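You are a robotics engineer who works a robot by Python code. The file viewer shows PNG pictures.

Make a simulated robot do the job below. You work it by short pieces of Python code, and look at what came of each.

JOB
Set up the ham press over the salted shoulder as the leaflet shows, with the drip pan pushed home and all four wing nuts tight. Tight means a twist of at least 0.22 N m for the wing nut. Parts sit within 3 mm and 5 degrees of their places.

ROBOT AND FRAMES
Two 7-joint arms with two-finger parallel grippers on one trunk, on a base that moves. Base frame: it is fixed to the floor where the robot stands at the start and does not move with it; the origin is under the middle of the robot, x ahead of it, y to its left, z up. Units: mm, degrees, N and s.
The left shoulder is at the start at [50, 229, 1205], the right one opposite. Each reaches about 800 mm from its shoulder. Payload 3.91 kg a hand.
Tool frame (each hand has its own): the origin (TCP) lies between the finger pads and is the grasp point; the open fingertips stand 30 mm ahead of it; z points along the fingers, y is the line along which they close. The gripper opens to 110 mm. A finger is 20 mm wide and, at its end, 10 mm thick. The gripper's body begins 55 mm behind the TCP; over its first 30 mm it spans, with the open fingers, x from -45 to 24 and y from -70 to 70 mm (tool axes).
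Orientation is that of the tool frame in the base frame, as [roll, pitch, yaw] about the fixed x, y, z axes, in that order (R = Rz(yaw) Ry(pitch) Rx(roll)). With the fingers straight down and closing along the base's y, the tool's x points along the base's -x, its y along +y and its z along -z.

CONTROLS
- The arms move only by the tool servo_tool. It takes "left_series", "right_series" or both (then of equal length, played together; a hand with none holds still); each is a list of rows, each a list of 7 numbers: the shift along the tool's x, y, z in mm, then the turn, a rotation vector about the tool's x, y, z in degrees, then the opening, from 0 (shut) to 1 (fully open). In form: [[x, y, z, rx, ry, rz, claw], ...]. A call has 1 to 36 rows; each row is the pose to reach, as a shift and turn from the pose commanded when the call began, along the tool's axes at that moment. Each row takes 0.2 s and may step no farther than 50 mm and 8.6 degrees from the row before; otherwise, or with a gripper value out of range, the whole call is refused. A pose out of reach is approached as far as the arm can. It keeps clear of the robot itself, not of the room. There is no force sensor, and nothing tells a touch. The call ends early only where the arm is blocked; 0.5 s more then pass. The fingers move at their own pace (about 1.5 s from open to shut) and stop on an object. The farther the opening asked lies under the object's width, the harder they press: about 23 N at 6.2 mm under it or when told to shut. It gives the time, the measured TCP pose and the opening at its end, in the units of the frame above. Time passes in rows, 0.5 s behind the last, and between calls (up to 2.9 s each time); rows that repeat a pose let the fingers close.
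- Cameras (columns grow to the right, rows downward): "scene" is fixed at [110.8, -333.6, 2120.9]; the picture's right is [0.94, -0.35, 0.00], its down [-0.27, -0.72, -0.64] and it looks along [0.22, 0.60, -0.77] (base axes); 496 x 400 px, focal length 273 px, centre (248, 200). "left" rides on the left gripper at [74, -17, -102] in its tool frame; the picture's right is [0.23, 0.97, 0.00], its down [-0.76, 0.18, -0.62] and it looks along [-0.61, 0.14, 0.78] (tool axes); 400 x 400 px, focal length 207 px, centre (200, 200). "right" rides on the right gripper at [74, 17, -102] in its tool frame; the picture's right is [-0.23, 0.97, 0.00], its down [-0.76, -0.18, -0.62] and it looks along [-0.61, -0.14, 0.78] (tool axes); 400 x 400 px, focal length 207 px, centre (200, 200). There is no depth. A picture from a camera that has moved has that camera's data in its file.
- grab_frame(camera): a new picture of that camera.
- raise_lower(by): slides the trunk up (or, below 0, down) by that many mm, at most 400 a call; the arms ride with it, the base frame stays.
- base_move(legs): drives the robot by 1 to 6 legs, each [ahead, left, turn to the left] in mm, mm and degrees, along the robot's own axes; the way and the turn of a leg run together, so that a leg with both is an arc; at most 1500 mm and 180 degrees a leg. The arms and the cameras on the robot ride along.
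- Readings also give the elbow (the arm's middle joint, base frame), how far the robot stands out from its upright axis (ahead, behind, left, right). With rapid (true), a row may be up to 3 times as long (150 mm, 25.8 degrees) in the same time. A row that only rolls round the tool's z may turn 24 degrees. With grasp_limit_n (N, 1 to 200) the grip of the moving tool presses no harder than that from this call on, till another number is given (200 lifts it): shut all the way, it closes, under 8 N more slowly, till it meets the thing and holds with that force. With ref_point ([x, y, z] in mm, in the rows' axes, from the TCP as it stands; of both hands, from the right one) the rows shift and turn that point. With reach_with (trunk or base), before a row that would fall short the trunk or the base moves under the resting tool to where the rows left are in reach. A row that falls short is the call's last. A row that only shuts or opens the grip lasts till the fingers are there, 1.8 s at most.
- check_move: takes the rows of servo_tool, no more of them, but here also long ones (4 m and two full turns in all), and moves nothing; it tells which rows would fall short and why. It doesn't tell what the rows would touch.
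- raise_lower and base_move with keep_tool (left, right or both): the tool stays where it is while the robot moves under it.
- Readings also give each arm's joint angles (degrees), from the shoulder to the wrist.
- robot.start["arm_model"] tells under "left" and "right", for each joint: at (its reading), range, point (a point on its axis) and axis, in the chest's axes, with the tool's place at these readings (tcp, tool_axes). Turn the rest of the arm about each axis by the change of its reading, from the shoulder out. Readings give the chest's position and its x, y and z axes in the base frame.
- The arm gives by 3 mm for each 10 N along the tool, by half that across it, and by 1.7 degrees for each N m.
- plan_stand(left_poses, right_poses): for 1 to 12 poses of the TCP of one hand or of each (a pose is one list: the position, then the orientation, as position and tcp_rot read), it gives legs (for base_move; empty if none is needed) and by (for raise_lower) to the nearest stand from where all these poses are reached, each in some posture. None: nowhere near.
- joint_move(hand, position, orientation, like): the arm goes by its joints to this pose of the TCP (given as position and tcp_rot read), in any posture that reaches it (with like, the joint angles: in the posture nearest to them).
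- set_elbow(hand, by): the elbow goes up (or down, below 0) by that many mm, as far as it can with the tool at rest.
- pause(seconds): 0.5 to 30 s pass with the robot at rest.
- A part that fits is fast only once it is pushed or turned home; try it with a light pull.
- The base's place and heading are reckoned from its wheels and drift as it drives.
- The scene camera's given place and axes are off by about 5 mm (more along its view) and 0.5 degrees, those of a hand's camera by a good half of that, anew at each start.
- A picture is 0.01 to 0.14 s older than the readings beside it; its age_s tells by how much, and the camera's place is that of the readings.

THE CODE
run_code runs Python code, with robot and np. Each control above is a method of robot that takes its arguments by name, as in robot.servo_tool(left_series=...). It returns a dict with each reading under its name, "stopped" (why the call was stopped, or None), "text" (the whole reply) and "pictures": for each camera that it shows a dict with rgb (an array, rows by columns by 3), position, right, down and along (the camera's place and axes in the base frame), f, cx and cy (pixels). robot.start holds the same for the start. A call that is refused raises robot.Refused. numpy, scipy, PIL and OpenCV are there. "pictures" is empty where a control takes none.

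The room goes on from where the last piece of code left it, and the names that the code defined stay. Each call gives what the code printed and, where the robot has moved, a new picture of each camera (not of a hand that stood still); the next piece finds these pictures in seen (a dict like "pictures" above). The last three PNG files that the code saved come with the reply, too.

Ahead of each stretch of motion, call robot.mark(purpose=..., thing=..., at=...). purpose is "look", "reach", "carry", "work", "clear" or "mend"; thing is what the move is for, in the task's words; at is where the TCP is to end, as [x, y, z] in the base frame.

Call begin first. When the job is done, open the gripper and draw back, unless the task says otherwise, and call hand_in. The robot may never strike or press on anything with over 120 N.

Request:
begin()

```text
The code runs in /workdir/runs/start0.
clock: 0.0
left_position: [283.8, 344.0, 1085.8]
left_tcp_rot: [180.0, 0.0, -180.0]
left_grip_width: 110.1
left_joint angles: [17.1, 102.4, -5.9, 135.1, -73.6, 89.6, -137.5]
left_elbow: [50.0, 530.7, 1272.0]
right_position: [348.9, 43.7, 1117.7]
right_tcp_rot: [180.0, 0.0, -180.0]
right_grip_width: 110.0
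right_joint angles: [96.7, 7.6, -77.9, 101.3, -80.8, 101.3, -84.7]
right_elbow: [357.4, -251.9, 1244.6]
trunk travel left (down, up): [-425.0, 78.0]
robot x, y, heading: [-0.6, -1.4, -0.2]
stands out: [414.0, 295.0, 602.0, 305.0]
chest position: [-1.1, 0.6, 1205.3]
chest axes: [[1.0, 0.0, 0.0], [0.0, 1.0, 0.0], [0.0, 0.0, 1.0]]
at 0 s; pictures: scene, right, left
```

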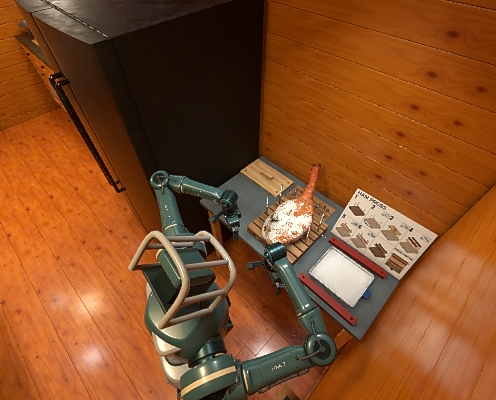

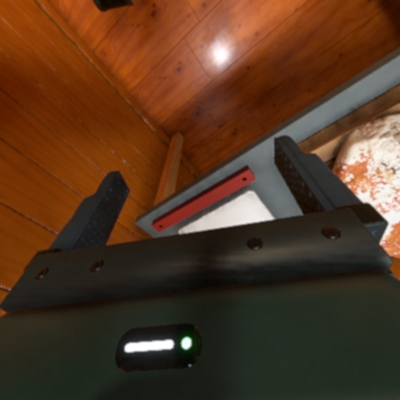

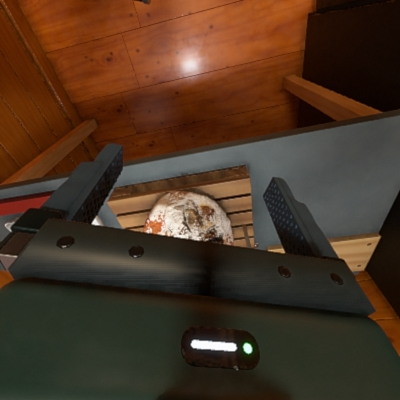

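```python
from PIL import Image
import cv2, json
print(robot.start.keys())
print(robot.start['text'])
print(json.dumps(robot.start['arm_model'],default=lambda o:np.array(o).tolist()))
for k,p in robot.start['pictures'].items():
    print(k,{a:b for a,b in p.items() if a!='rgb'})
ims=[robot.grab_frame(camera='scene')['pictures']['scene']['rgb'].astype(float) for i in range(8)]
m=np.mean(ims,0).astype(np.uint8)
print(np.std(ims,0).mean())
Image.fromarray(m[140:350,190:450]).resize((260*5,210*5),Image.LANCZOS).save('a.png')
Image.fromarray(m[180:290,325:445]).resize((120*9,110*9),Image.LANCZOS).save('b.png')
```

```text
dict_keys(['stopped', 'text', 'clock', 'left_position', 'left_tcp_rot', 'left_grip_width', 'left_joint angles', 'left_elbow', 'right_position', 'right_tcp_rot', 'right_grip_width', 'right_joint angles', 'right_elbow', 'trunk travel left (down, up)', 'robot x, y, heading', 'stands out', 'chest position', 'chest axes', 'pictures', 'arm_model'])
clock: 0.0
left_position: [283.8, 344.0, 1085.8]
left_tcp_rot: [180.0, 0.0, -180.0]
left_grip_width: 110.1
left_joint angles: [17.1, 102.4, -5.9, 135.1, -73.6, 89.6, -137.5]
left_elbow: [50.0, 530.7, 1272.0]
right_position: [348.9, 43.7, 1117.7]
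right_tcp_rot: [180.0, 0.0, -180.0]
right_grip_width: 110.0
right_joint angles: [96.7, 7.6, -77.9, 101.3, -80.8, 101.3, -84.7]
right_elbow: [357.4, -251.9, 1244.6]
trunk travel left (down, up): [-425.0, 78.0]
robot x, y, heading: [-0.6, -1.4, -0.2]
stands out: [414.0, 295.0, 602.0, 305.0]
chest position: [-1.1, 0.6, 1205.3]
chest axes: [[1.0, 0.0, 0.0], [0.0, 1.0, 0.0], [0.0, 0.0, 1.0]]
{"left": {"at": [17.09, 102.35, -5.94, 135.1, -73.59, 89.58, -137.48], "range": [[-66.0, 170.0], [-23.0, 147.0], [-147.0, 147.0], [2.0, 144.0], [-164.0, 164.0], [-115.0, 115.0], [-172.0, 172.0]], "point": [[50.0, 164.6, 0.0], [50.0, 229.0, 0.0], [44.2, 319.8, 19.0], [50.1, 532.3, 67.3], [133.8, 481.4, 72.3], [284.1, 343.5, 70.9], [284.1, 343.5, 15.9]], "axis": [[0.0, -1.0, 0.0], [0.9559, 0.0, 0.2938], [0.0629, -0.9769, -0.2045], [0.1866, 0.2128, -0.9591], [-0.7366, 0.6763, 0.0067], [0.6763, 0.7366, 0.0004], [-0.0006, 0.0001, 1.0]], "slides": [false, false, false, false, false, false, false], "tcp": [284.2, 343.5, -119.1], "tool_axes": [[-1.0, 0.0007, -0.0006], [0.0007, 1.0, -0.0001], [0.0006, -0.0001, -1.0]]}, "right": {"at": [96.7, 7.61, -77.94, 101.33, -80.79, 101.27, -84.66], "range": [[-66.0, 170.0], [-23.0, 147.0], [-147.0, 147.0], [2.0, 144.0], [-164.0, 164.0], [-115.0, 115.0], [-172.0, 172.0]], "point": [[50.0, -164.6, 0.0], [50.0, -229.0, 0.0], [141.6, -241.3, 10.8], [357.3, -250.7, 40.3], [368.2, -155.7, 62.2], [349.6, 43.5, 102.1], [349.6, 43.5, 47.1]], "axis": [[0.0, -1.0, 0.0], [0.1167, 0.0, -0.9932], [0.9844, -0.1325, 0.1157], [-0.1417, -0.2071, 0.968], [-0.0912, 0.9764, 0.1956], [-0.9957, -0.0929, -0.0002], [0.0002, 0.0001, -1.0]], "slides": [false, false, false, false, false, false, false], "tcp": [349.7, 43.5, -87.9], "tool_axes": [[-1.0, 0.0002, -0.0002], [0.0002, 1.0, 0.0001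], [0.0002, 0.0001, -1.0]]}}
scene {'position': array([ 110.8, -333.6, 2120.9]), 'right': array([ 0.9374, -0.3482,  0.    ]), 'down': array([-0.2685, -0.7229, -0.6367]), 'along': array([ 0.2217,  0.5969, -0.7711]), 'f': 272.8, 'cx': 248.0, 'cy': 200.0, 'age_s': 0.094}
right {'position': array([ 276.4,   60.7, 1220. ]), 'right': array([ 2.279e-01,  9.737e-01, -4.000e-04]), 'down': array([ 0.7617, -0.178 ,  0.6229]), 'along': array([ 0.6065, -0.1423, -0.7823]), 'f': 207.0, 'cx': 200.0, 'cy': 200.0, 'age_s': 0.09}
left {'position': array([ 211.7,  326.3, 1188.7]), 'right': array([-2.259e-01,  9.741e-01,  6.000e-04]), 'down': array([0.7608, 0.1761, 0.6246]), 'along': array([ 0.6083,  0.1416, -0.781 ]), 'f': 207.0, 'cx': 200.0, 'cy': 200.0, 'age_s': 0.086}
0.7012389643504037
at 0 s; pictures: a.png, b.png
```

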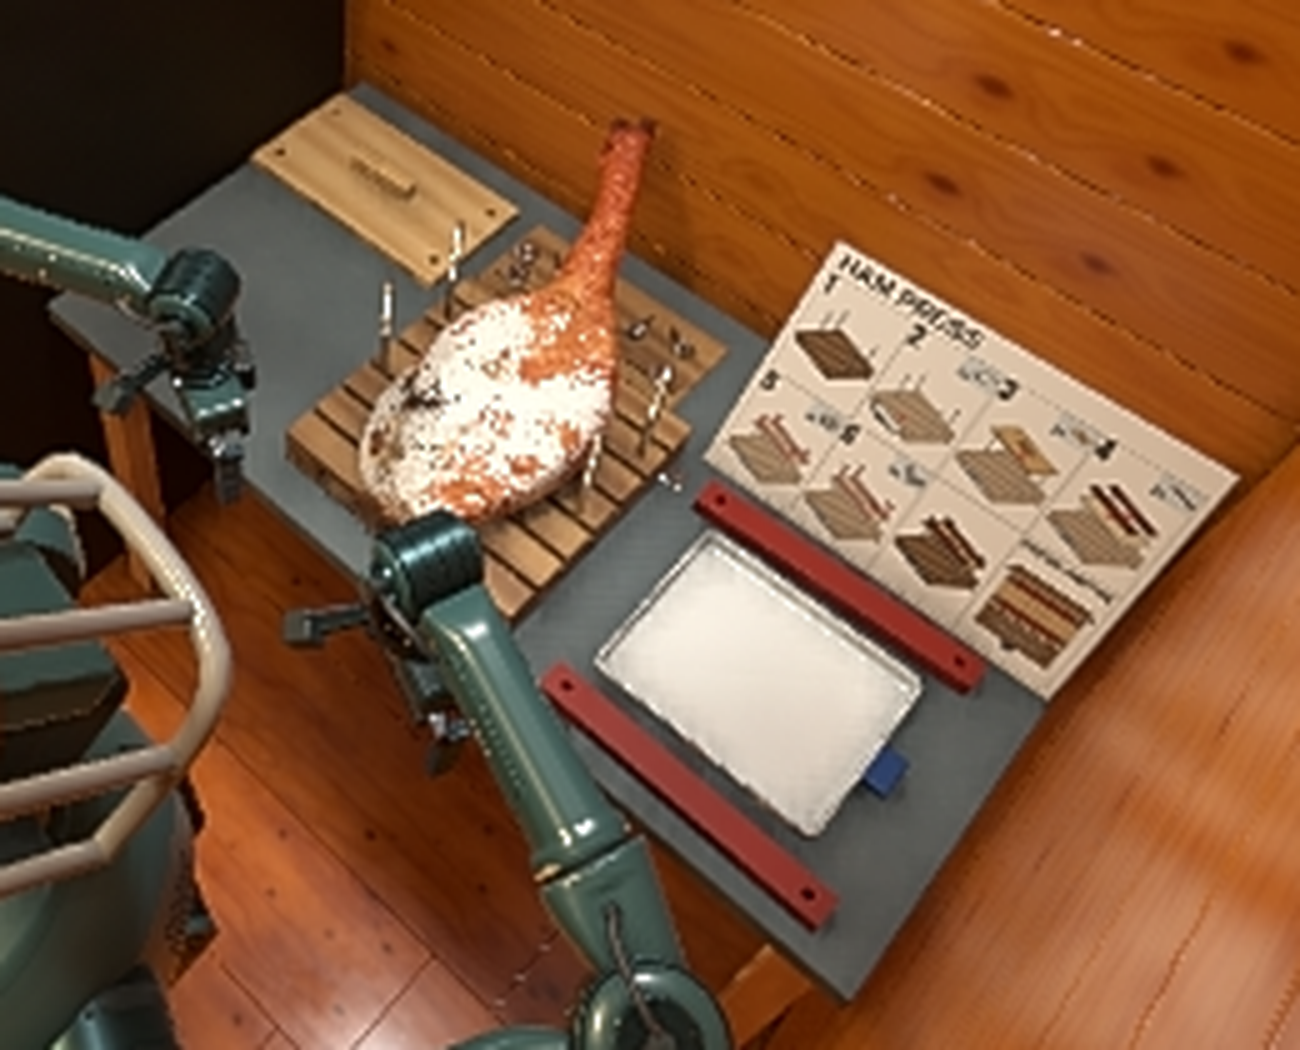

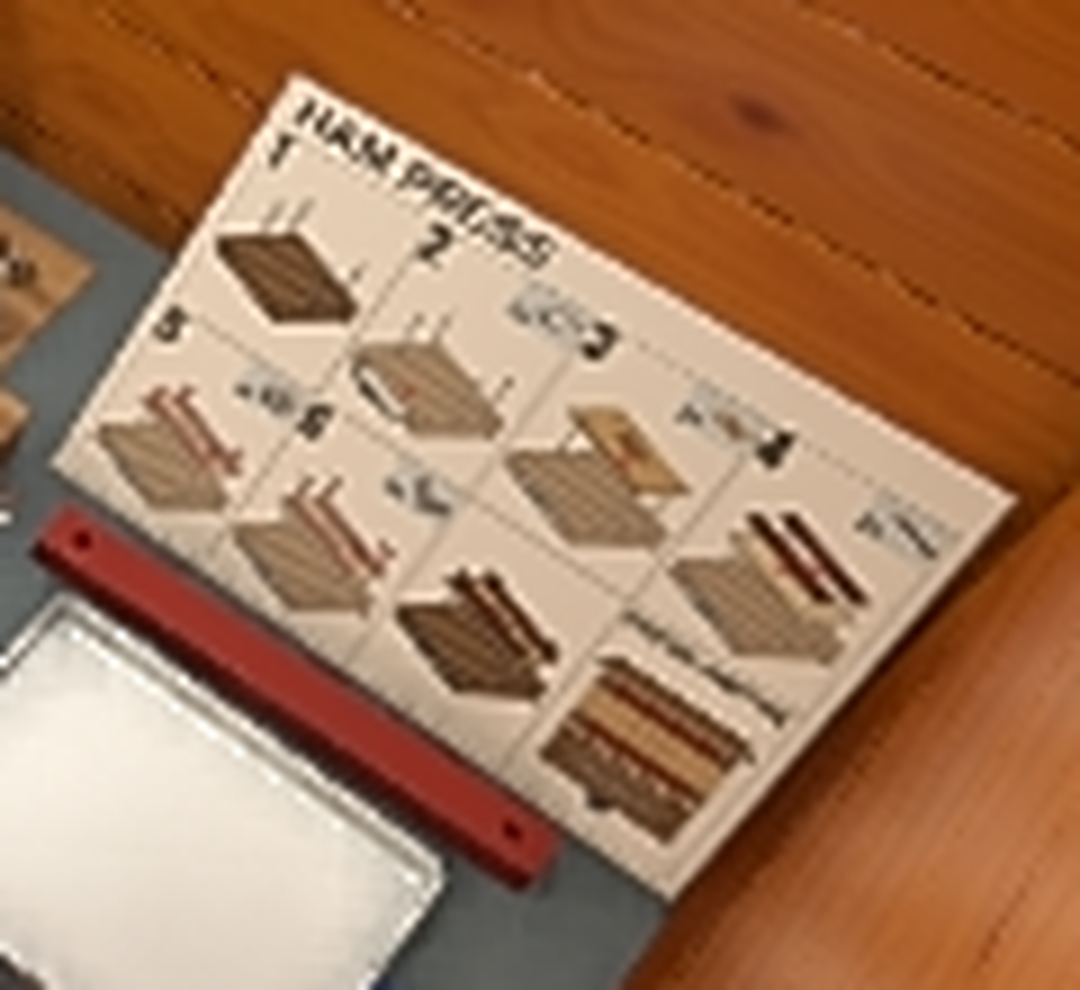

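```python
from scipy.spatial.transform import Rotation as Rot
np.set_printoptions(precision=1,suppress=True,linewidth=160)
def ray(p,u,v):
    d=np.array(p['along'])+np.array(p['right'])*(u-p['cx'])/p['f']+np.array(p['down'])*(v-p['cy'])/p['f']
    return np.array(p['position'],float),d/np.linalg.norm(d)
def onz(p,u,v,z):
    o,d=ray(p,u,v); return o+d*(z-o[2])/d[2]
def proj(p,X):
    d=np.array(X,float)-p['position']; w=d@p['along']
    return np.stack([p['cx']+p['f']*(d@p['right'])/w,p['cy']+p['f']*(d@p['down'])/w],-1)
def tri(*obs):
    A=np.zeros((3,3));b=np.zeros(3);rs=[ray(*o) for o in obs]
    for o,d in rs:
        M=np.eye(3)-np.outer(d,d);A+=M;b+=M@o
    X=np.linalg.solve(A,b)
    return X,[round(float(np.linalg.norm(np.cross(X-o,d))),1) for o,d in rs]
def crop(p,u0,v0,u1,v1,s,fn,grid=10):
    from PIL import ImageDraw
    im=Image.fromarray(np.asarray(p['rgb'])[v0:v1,u0:u1]).resize(((u1-u0)*s,(v1-v0)*s),Image.BICUBIC)
    d=ImageDraw.Draw(im)
    if grid:
        for u in range((u0//grid+1)*grid,u1,grid):
            d.line([((u-u0)*s,0),((u-u0)*s,8)],fill=(0,255,255)); d.text(((u-u0)*s+2,8),str(u),fill=(0,255,255))
        for v in range((v0//grid+1)*grid,v1,grid):
            d.line([(0,(v-v0)*s),(8,(v-v0)*s)],fill=(0,255,255)); d.text((10,(v-v0)*s-4),str(v),fill=(0,255,255))
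    im.save(fn)
def grab(cam,n=6):
    ps=[robot.grab_frame(camera=cam)['pictures'][cam] for i in range(n)]
    p=dict(ps[-1]); p['rgb']=np.mean([q['rgb'] for q in ps],0).round().astype(np.uint8)
    return p
S0=grab('scene');R0=grab('right');L0=grab('left')
crop(R0,120,110,400,270,5,'a.png',20)
crop(L0,0,100,400,300,4,'b.png',20)
print(tri((S0,303.4,277),(R0,245,179)),tri((S0,351.6,318.6),(R0,160,225)))
```

```text
(array([576.5, 110.8, 790.3]), [7.3, 7.3]) (array([ 686.2, -149.3,  790.3]), [10.9, 10.9])
at 0 s; pictures: a.png, b.png
```

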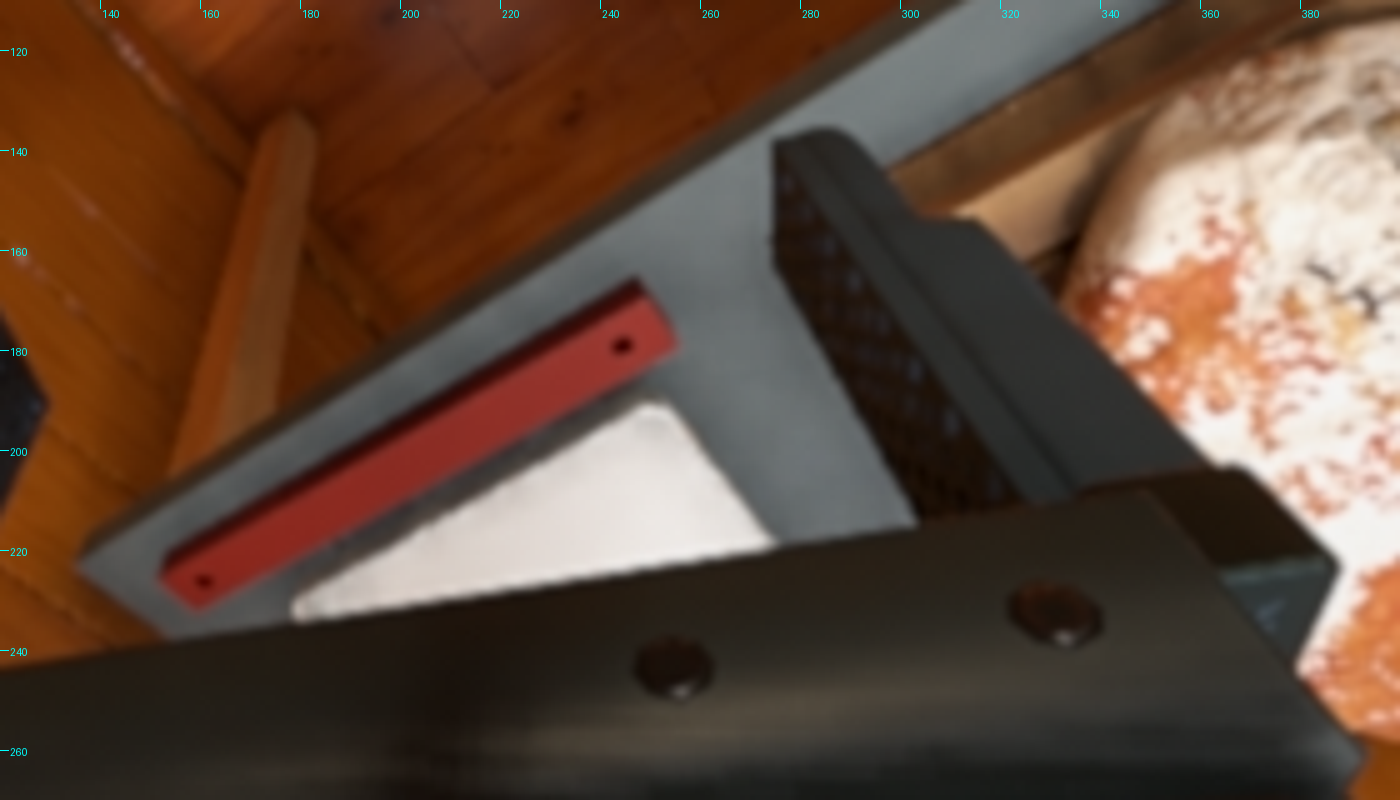

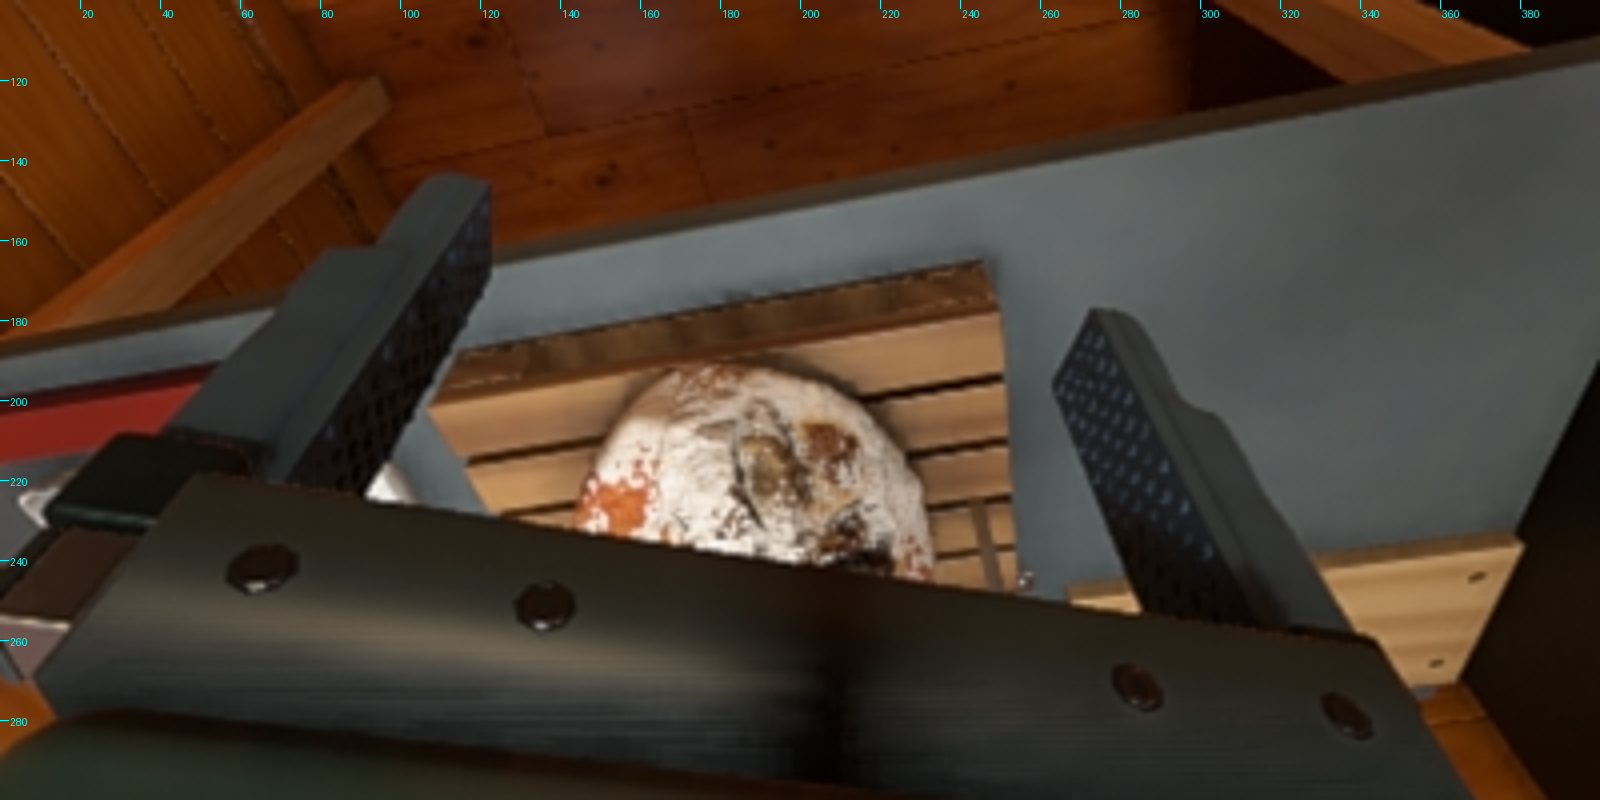

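```python
def topview(p,x0,x1,y0,y1,z,s,fn,grid=50,fr=None):
    # image up = +x, left=+y ; fr = optional function mapping (x,y,z)->base
    from PIL import ImageDraw
    H=int((x1-x0)*s);W=int((y1-y0)*s)
    xs=x1-(np.arange(H)+.5)/s; ys=y1-(np.arange(W)+.5)/s
    X,Y=np.meshgrid(xs,ys,indexing='ij')
    P=np.stack([X,Y,np.full_like(X,z)],-1)
    if fr is not None: P=fr(P)
    uv=proj(p,P)
    im=cv2.remap(np.asarray(p['rgb']),(uv[...,0]-.5).astype(np.float32),(uv[...,1]-.5).astype(np.float32),cv2.INTER_CUBIC)
    raw=im.copy()
    im=Image.fromarray(im);d=ImageDraw.Draw(im)
    if grid:
        for x in np.arange(np.ceil(x0/grid)*grid,x1,grid):
            d.text((2,(x1-x)*s-5),'%d'%x,fill=(0,255,255))
            for y in np.arange(np.ceil(y0/grid)*grid,y1,grid):
                a,b=(y1-y)*s,(x1-x)*s
                d.line([(a-3,b),(a+3,b)],fill=(0,255,255));d.line([(a,b-3),(a,b+3)],fill=(0,255,255))
        for y in np.arange(np.ceil(y0/grid)*grid,y1,grid):
            d.text(((y1-y)*s-8,2),'%d'%y,fill=(0,255,255))
    if fn: im.save(fn)
    return raw
topview(S0,300,1150,-350,950,780,1.2,'a.png')
crop(S0,240,160,345,250,12,'b.png')
```

```text
at 0 s; pictures: a.png, b.png
```

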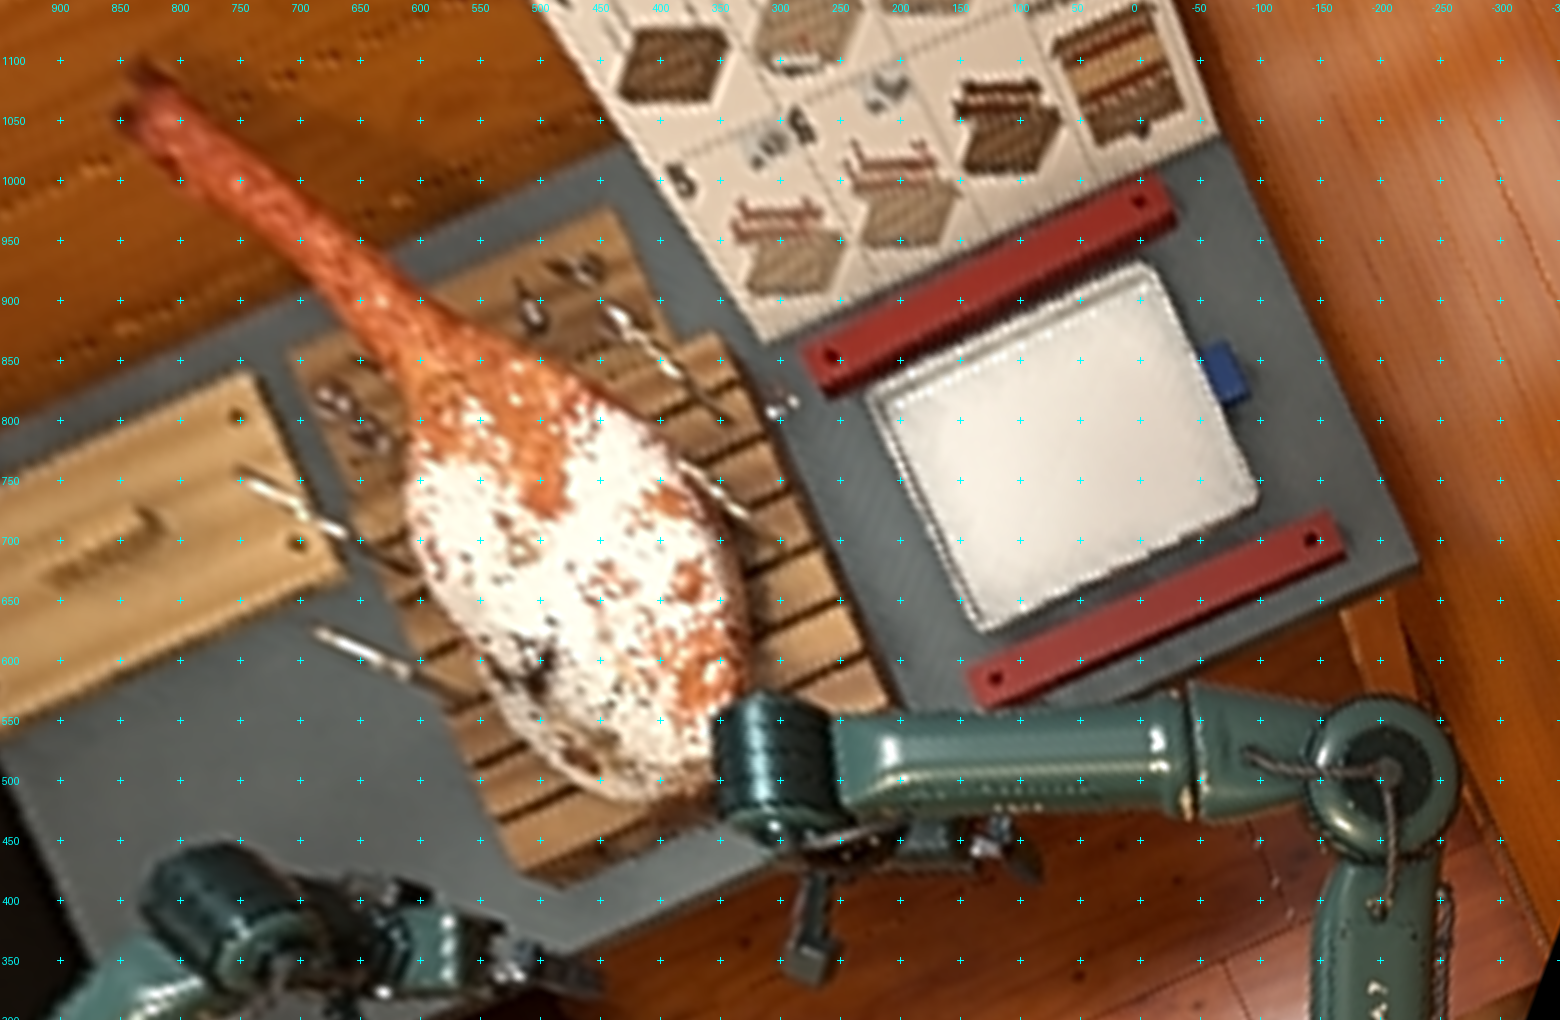

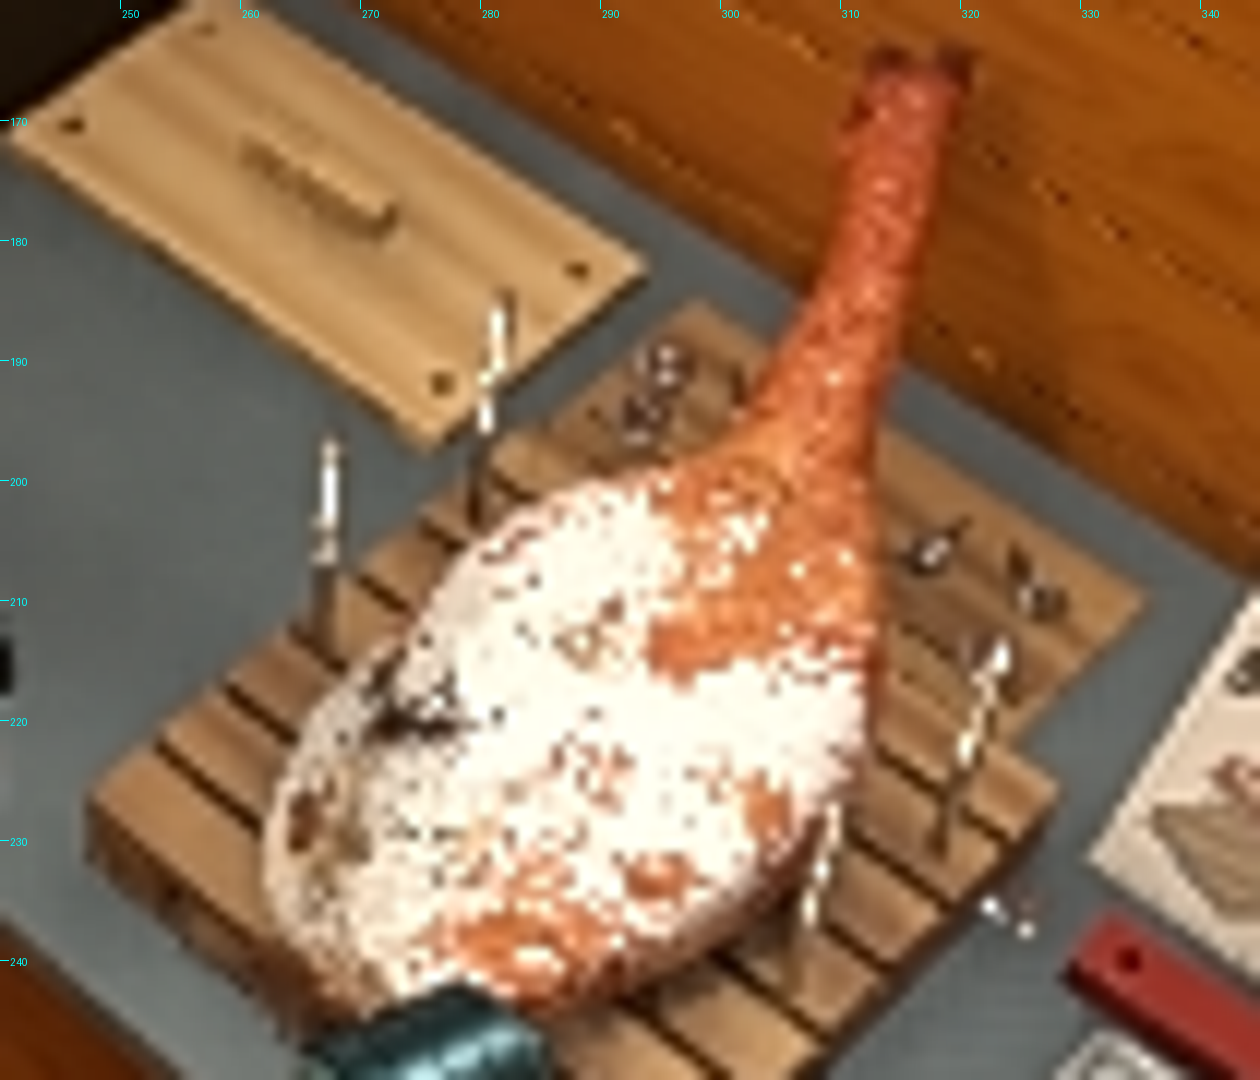

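```python
TH=np.radians(24.0)
def T2B(P):
    P=np.asarray(P,float);c,s=np.cos(TH),np.sin(TH)
    return np.stack([c*P[...,0]-s*P[...,1],s*P[...,0]+c*P[...,1],P[...,2]],-1)
def B2T(P):
    P=np.asarray(P,float);c,s=np.cos(TH),np.sin(TH)
    return np.stack([c*P[...,0]+s*P[...,1],-s*P[...,0]+c*P[...,1],P[...,2]],-1)
topview(S0,400,1250,-600,800,780,1.1,'a.png',fr=T2B)
crop(S0,110,160,370,400,5,'b.png',20)
topview(S0,-400,1250,-700,900,0,0.7,'c.png',grid=100,fr=T2B);
```

```text
at 0 s; pictures: a.png, b.png, c.png
```

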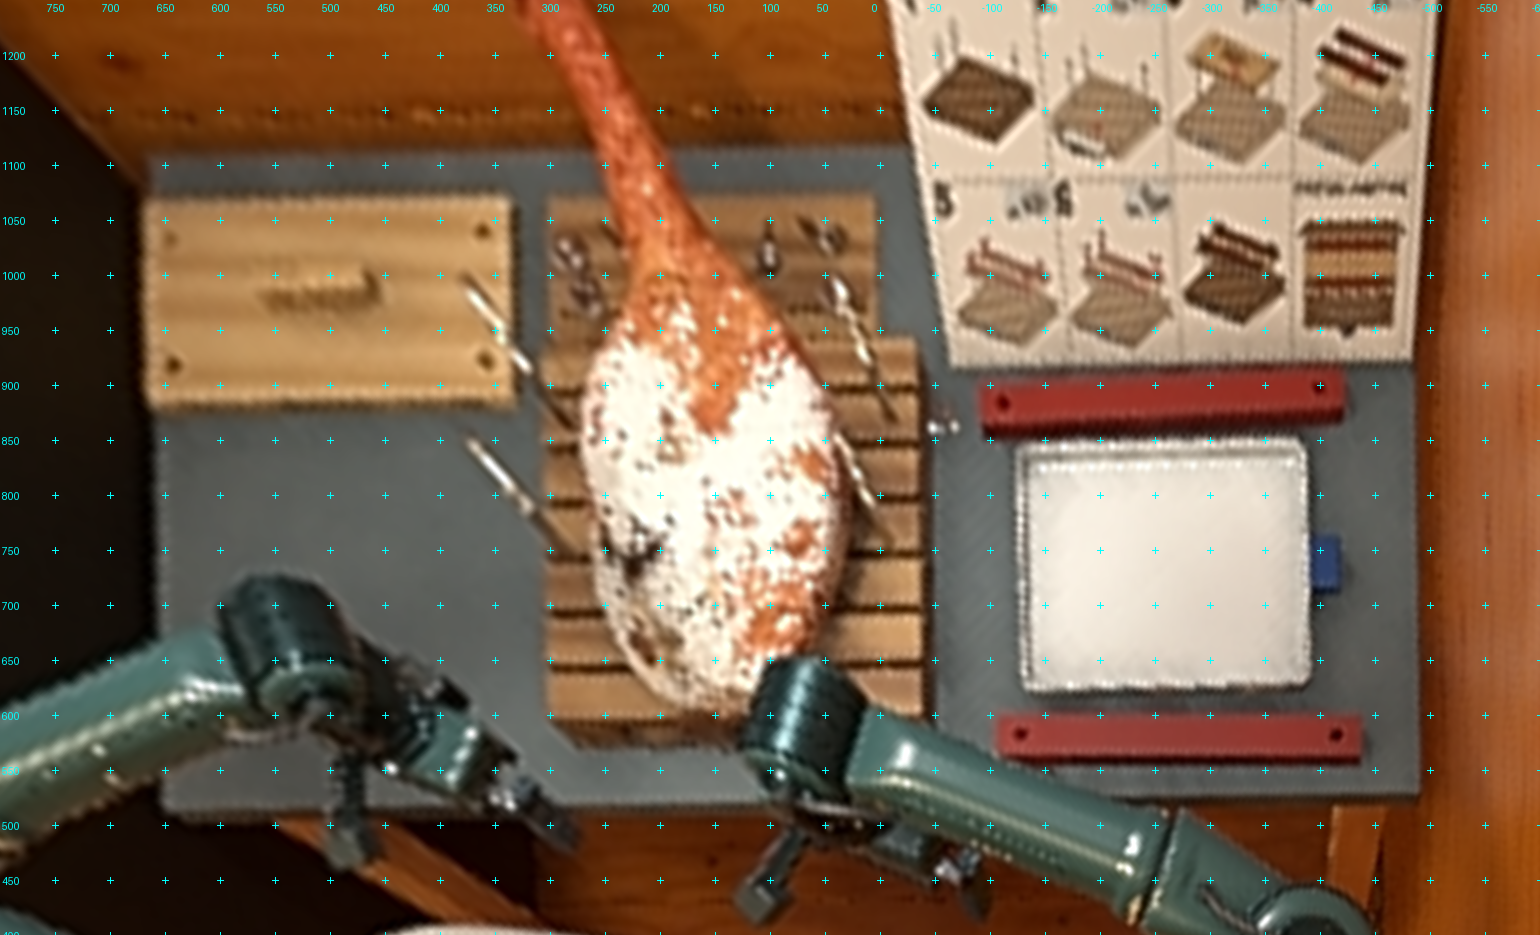

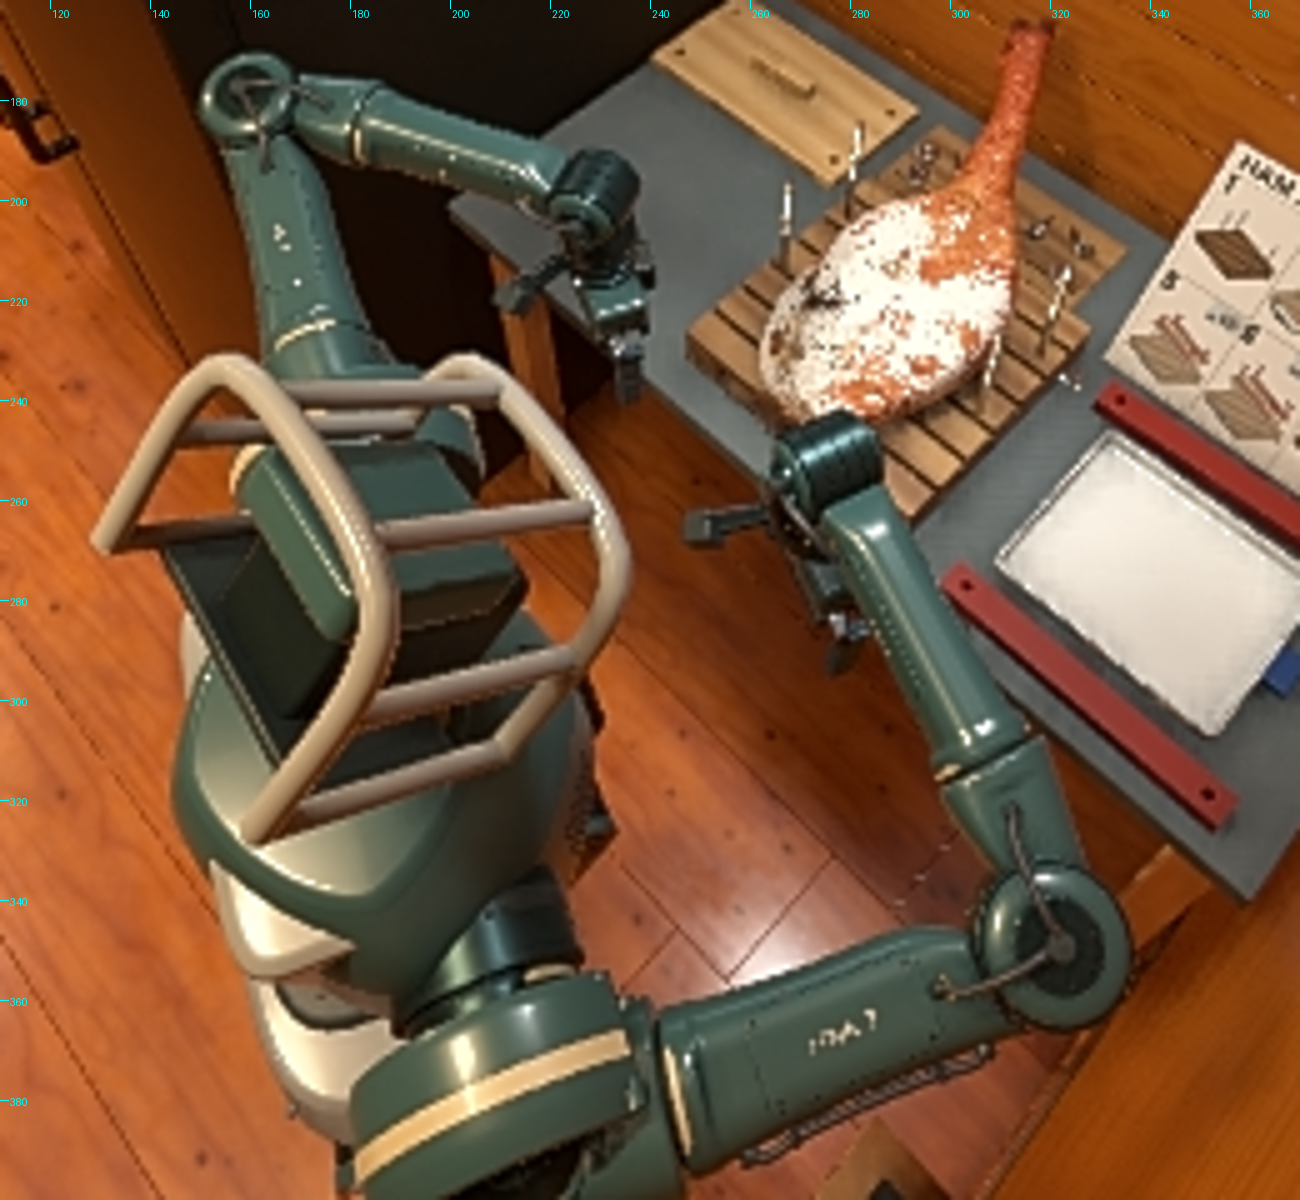

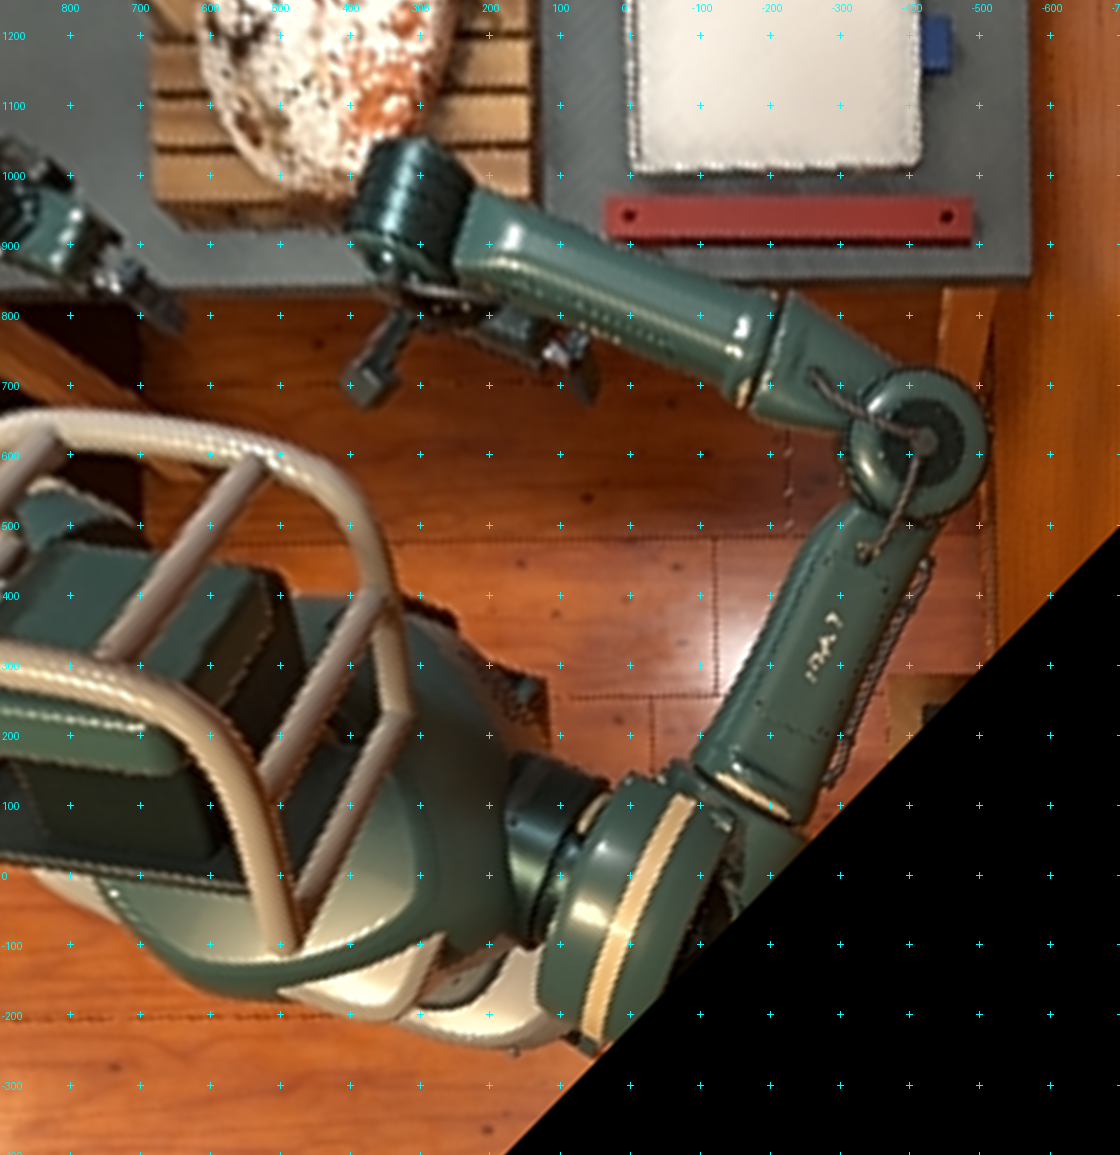

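```python
TH=np.radians(24.5)
crop(L0,100,150,270,260,9,'a.png',10)
crop(S0,220,320,400,400,7,'b.png',20)
crop(S0,0,0,280,260,4,'c.png',20)
for uv in [(145,232),(108,182),(200,229)]: print(uv,B2T(onz(S0,*uv,0)))
r=robot.check_move(right_series=[[-100,-200,0,0,0,0,1]])
print(r)
```

```text
(145, 232) [ 258.1 1289.3    0. ]
(108, 182) [ 316.  2121.3    0. ]
(200, 229) [637.  958.4   0. ]
{'stopped': None, 'text': 'every row is in reach', 'every row is in reach': '', 'pictures': {}}
at 0 s; pictures: scene, a.png, b.png, c.png
```

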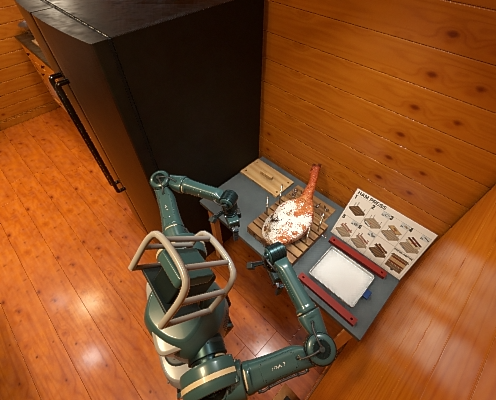

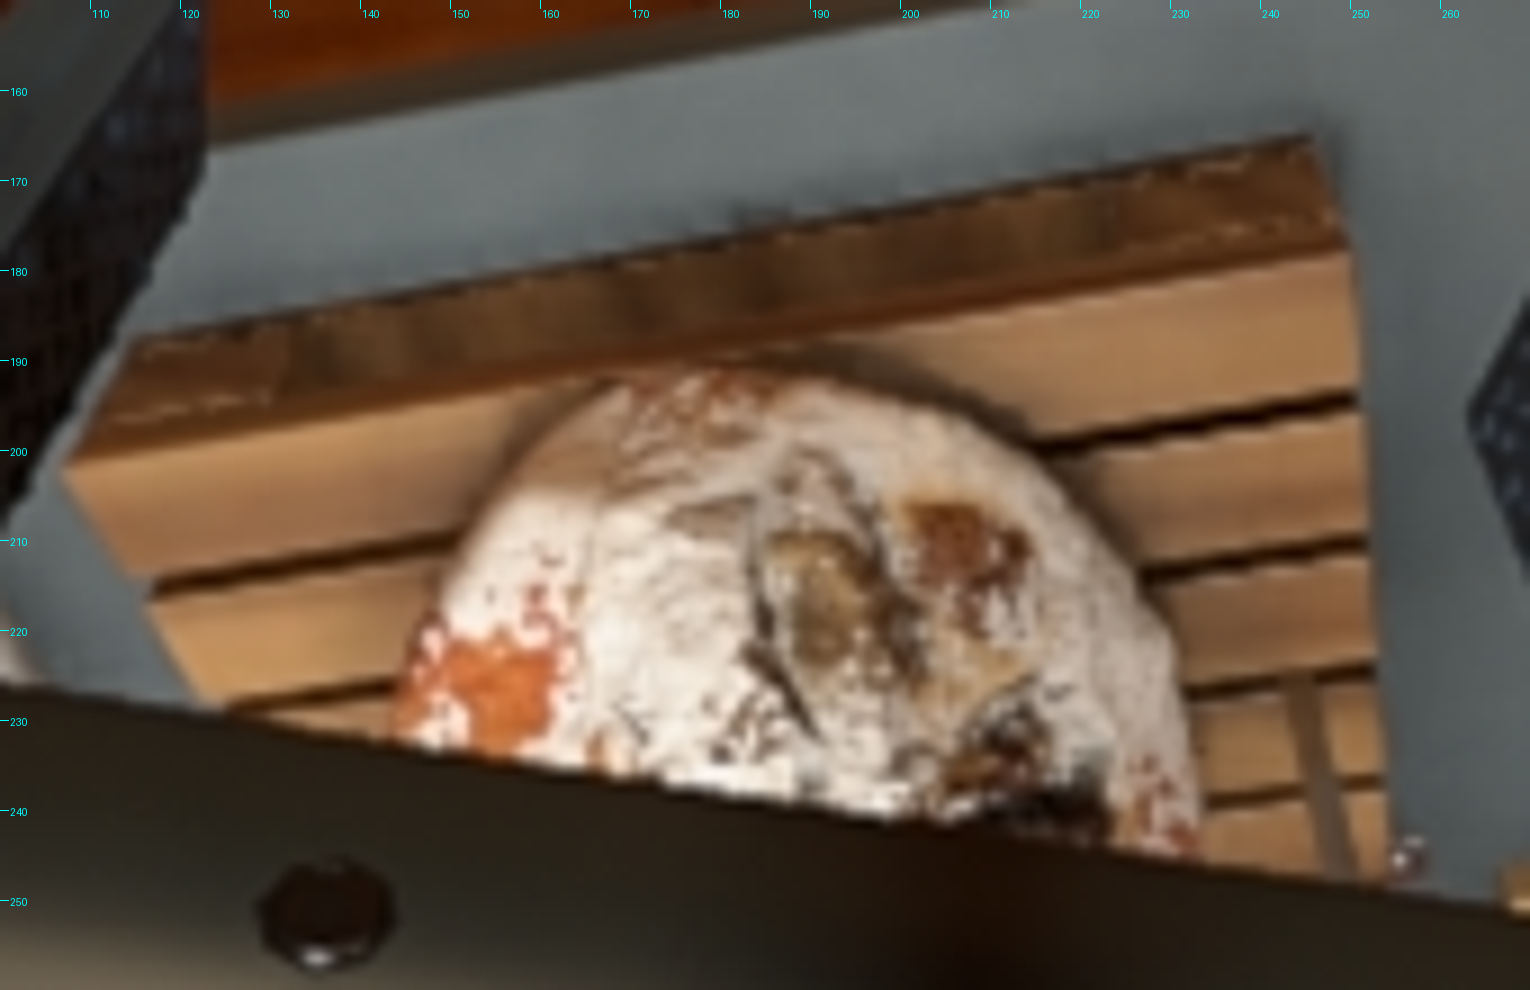

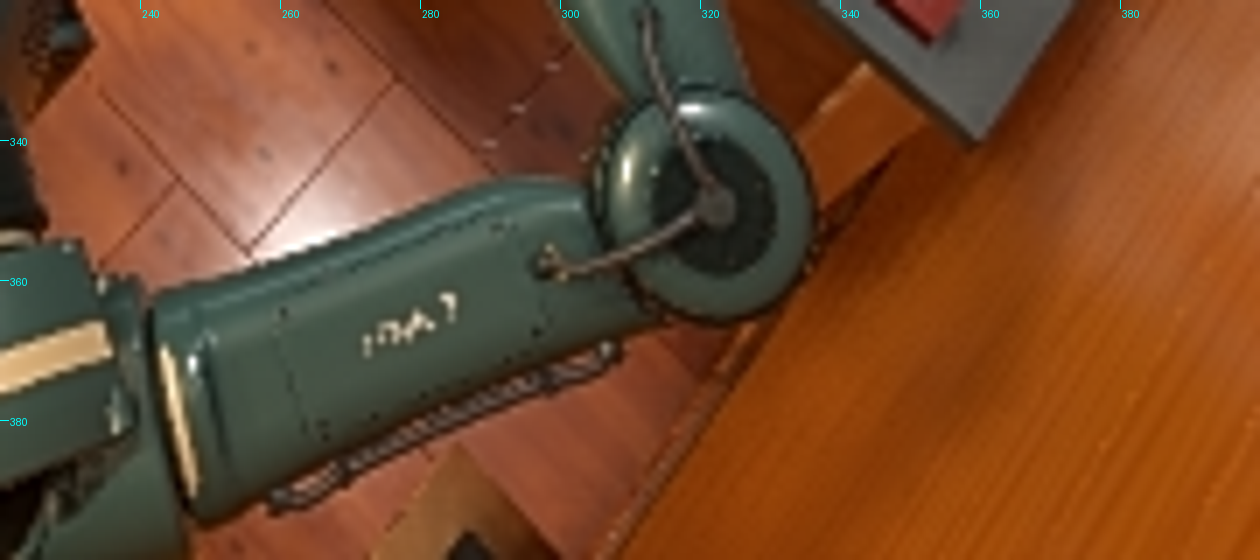

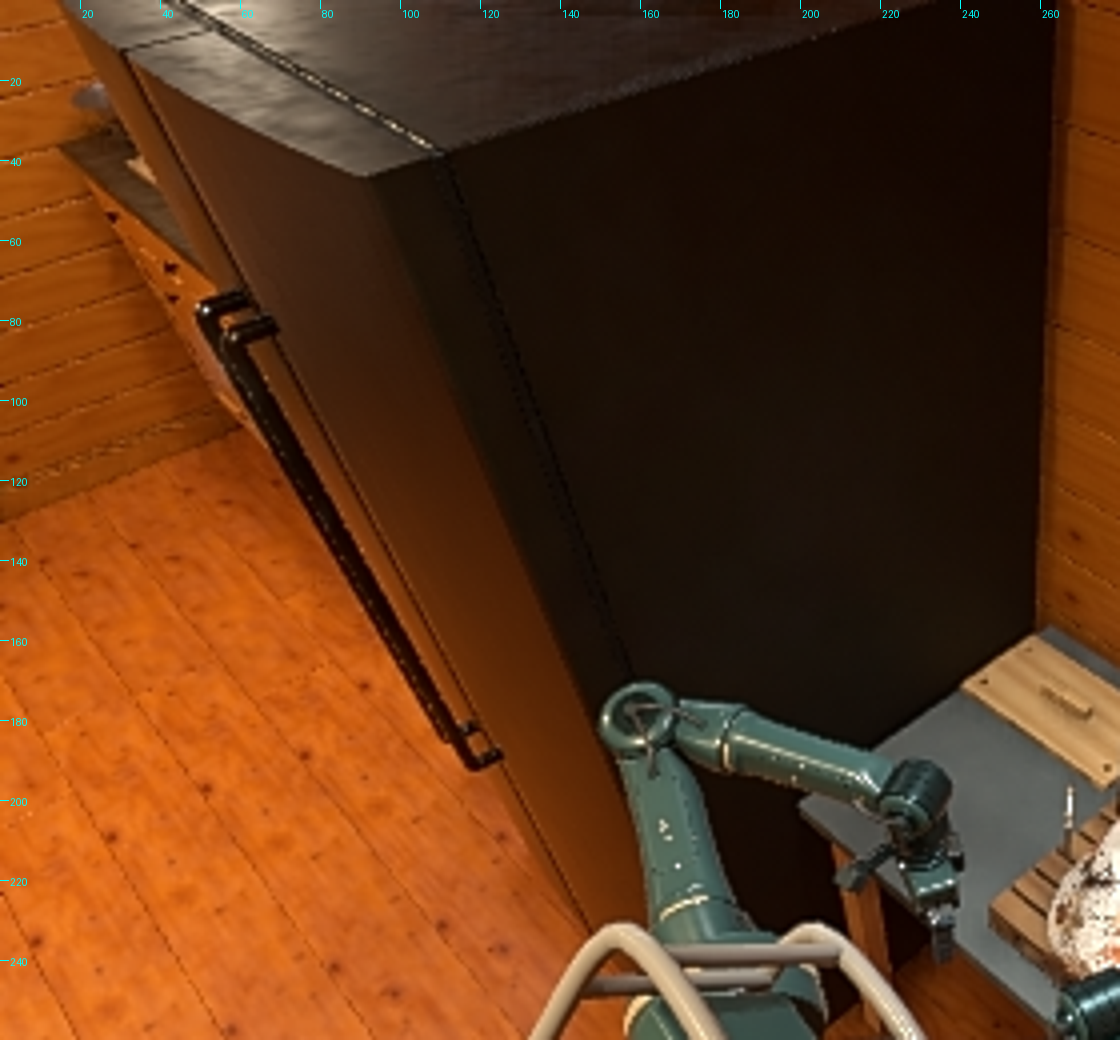

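```python
def onplaneT(p,u,v,ax,val):
    o,d=ray(p,u,v); o=B2T(o); d=B2T(d); return o+d*(val-o[ax])/d[ax]
for uv in [(263.5,5),(259.3,150)]: print('fridge/wall',onplaneT(S0,*uv,0,1120))
for uv in [(90.5,44)]: print('fridge corner',[onplaneT(S0,*uv,1,b) for b in (660,680,700)])
for uv in [(308,399),(332,365),(326,374),(305,399)]: print('wall floor',onplaneT(S0,*uv,2,0))
for uv in [(359.5,340.5),(200,201),(262,156.5),(400,281)]: print('table',onplaneT(S0,*uv,2,780))
for uv in [(222,250),(227,248)]: print('fridge floor',onplaneT(S0,*uv,2,0))
print('fridge floor L',[onplaneT(L0,*uv,2,0) for uv in [(298,125),(300,90),(306,20)]])
print('right wall floor R',[onplaneT(R0,*uv,2,0) for uv in [(170,138),(120,85),(60,20)]])
print('box R',[onplaneT(R0,*uv,2,0) for uv in [(100,10),(132,4)]])
print('table L',[onplaneT(L0,*uv,2,780) for uv in [(130,165.5),(398,116),(5,188)]])
print('table R',[onplaneT(R0,*uv,2,780) for uv in [(136,224),(300,117)]])
AM=robot.start['arm_model']
def fk(hand,q):
    m=AM[hand];R=np.eye(3);t=np.zeros(3);pts=[];axs=[]
    for i in range(7):
        p=np.array(m['point'][i]);a=np.array(m['axis'][i]);a=a/np.linalg.norm(a)
        pts.append(R@p+t);axs.append(R@a)
        Ri=Rot.from_rotvec(a*np.radians(q[i]-m['at'][i])).as_matrix()
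        t=R@(p-Ri@p)+t;R=R@Ri
    return R@np.array(m['tcp'])+t,R@np.array(m['tool_axes']).T,np.array(pts),np.array(axs)
print(fk('right',robot.start['right_joint angles'])[:3])
print(fk('right',[0]*7)[:3]);print(fk('left',[0]*7)[:3])
```

```text
fridge/wall [1120.   706.9 1704.5]
fridge/wall [1120.   695.5  811.2]
fridge corner [array([ 265.3,  660. , 1770. ]), array([ 271.3,  680. , 1763.1]), array([ 277.3,  700. , 1756.1])]
wall floor [ 319.9 -525.6    0. ]
wall floor [ 583.2 -526.7    0. ]
wall floor [ 511.7 -528.     0. ]
wall floor [ 306.5 -512.3    0. ]
table [ 522.1 -494.2  780. ]
table [521.8 644.5 780. ]
table [1108.8  656.1  780. ]
table [ 915.7 -495.   780. ]
fridge floor [636.2 649.8   0. ]
fridge floor [680.5 633.6   0. ]
fridge floor L [array([834.2, 677.6,   0. ]), array([650. , 671.3,   0. ]), array([371.4, 670.2,   0. ])]
right wall floor R [array([ 552.2, -503.4,    0. ]), array([ 182.2, -515.1,    0. ]), array([-146.4, -521. ,    0. ])]
box R [array([ -57.5, -352.1,    0. ]), array([  15. , -227.1,    0. ])]
table L [array([520.7,  11.1, 780. ]), array([522.2, 555.8, 780. ]), array([ 518.4, -309.5,  780. ])]
table R [array([ 509.5, -481.5,  780. ]), array([506.8,  22.9, 780. ])]
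(array([349.8,  43.6, -87.7]), array([[-1., -0.,  0.],
       [-0.,  1.,  0.],
       [-0.,  0., -1.]]), array([[  50. , -164.6,    0. ],
       [  50. , -229. ,    0. ],
       [ 141.6, -241.3,   10.8],
       [ 357.3, -250.6,   40.3],
       [ 368.2, -155.7,   62.3],
       [ 349.7,   43.5,  102.3],
       [ 349.7,   43.5,   47.3]]))
(array([  50.2, -229. , -800.1]), array([[-1.,  0.,  0.],
       [ 0.,  1., -0.],
       [-0., -0., -1.]]), array([[  50. , -164.6,    0. ],
       [  50. , -229. ,    0. ],
       [  50. , -229. ,  -93.1],
       [  70. , -228.9, -310. ],
       [  50.1, -228.9, -406.1],
       [  50.1, -229. , -610.1],
       [  50.1, -229. , -665.1]]))
(array([  50.1,  229. , -800.1]), array([[-1., -0., -0.],
       [-0.,  1.,  0.],
       [ 0.,  0., -1.]]), array([[  50. ,  164.6,    0. ],
       [  50. ,  229. ,    0. ],
       [  50. ,  229. ,  -92.9],
       [  69.9,  229. , -310. ],
       [  50. ,  229. , -406.1],
       [  50. ,  229. , -610.1],
       [  50. ,  229. , -665.1]]))
at 0 s; pictures: none, as the robot has not moved
```

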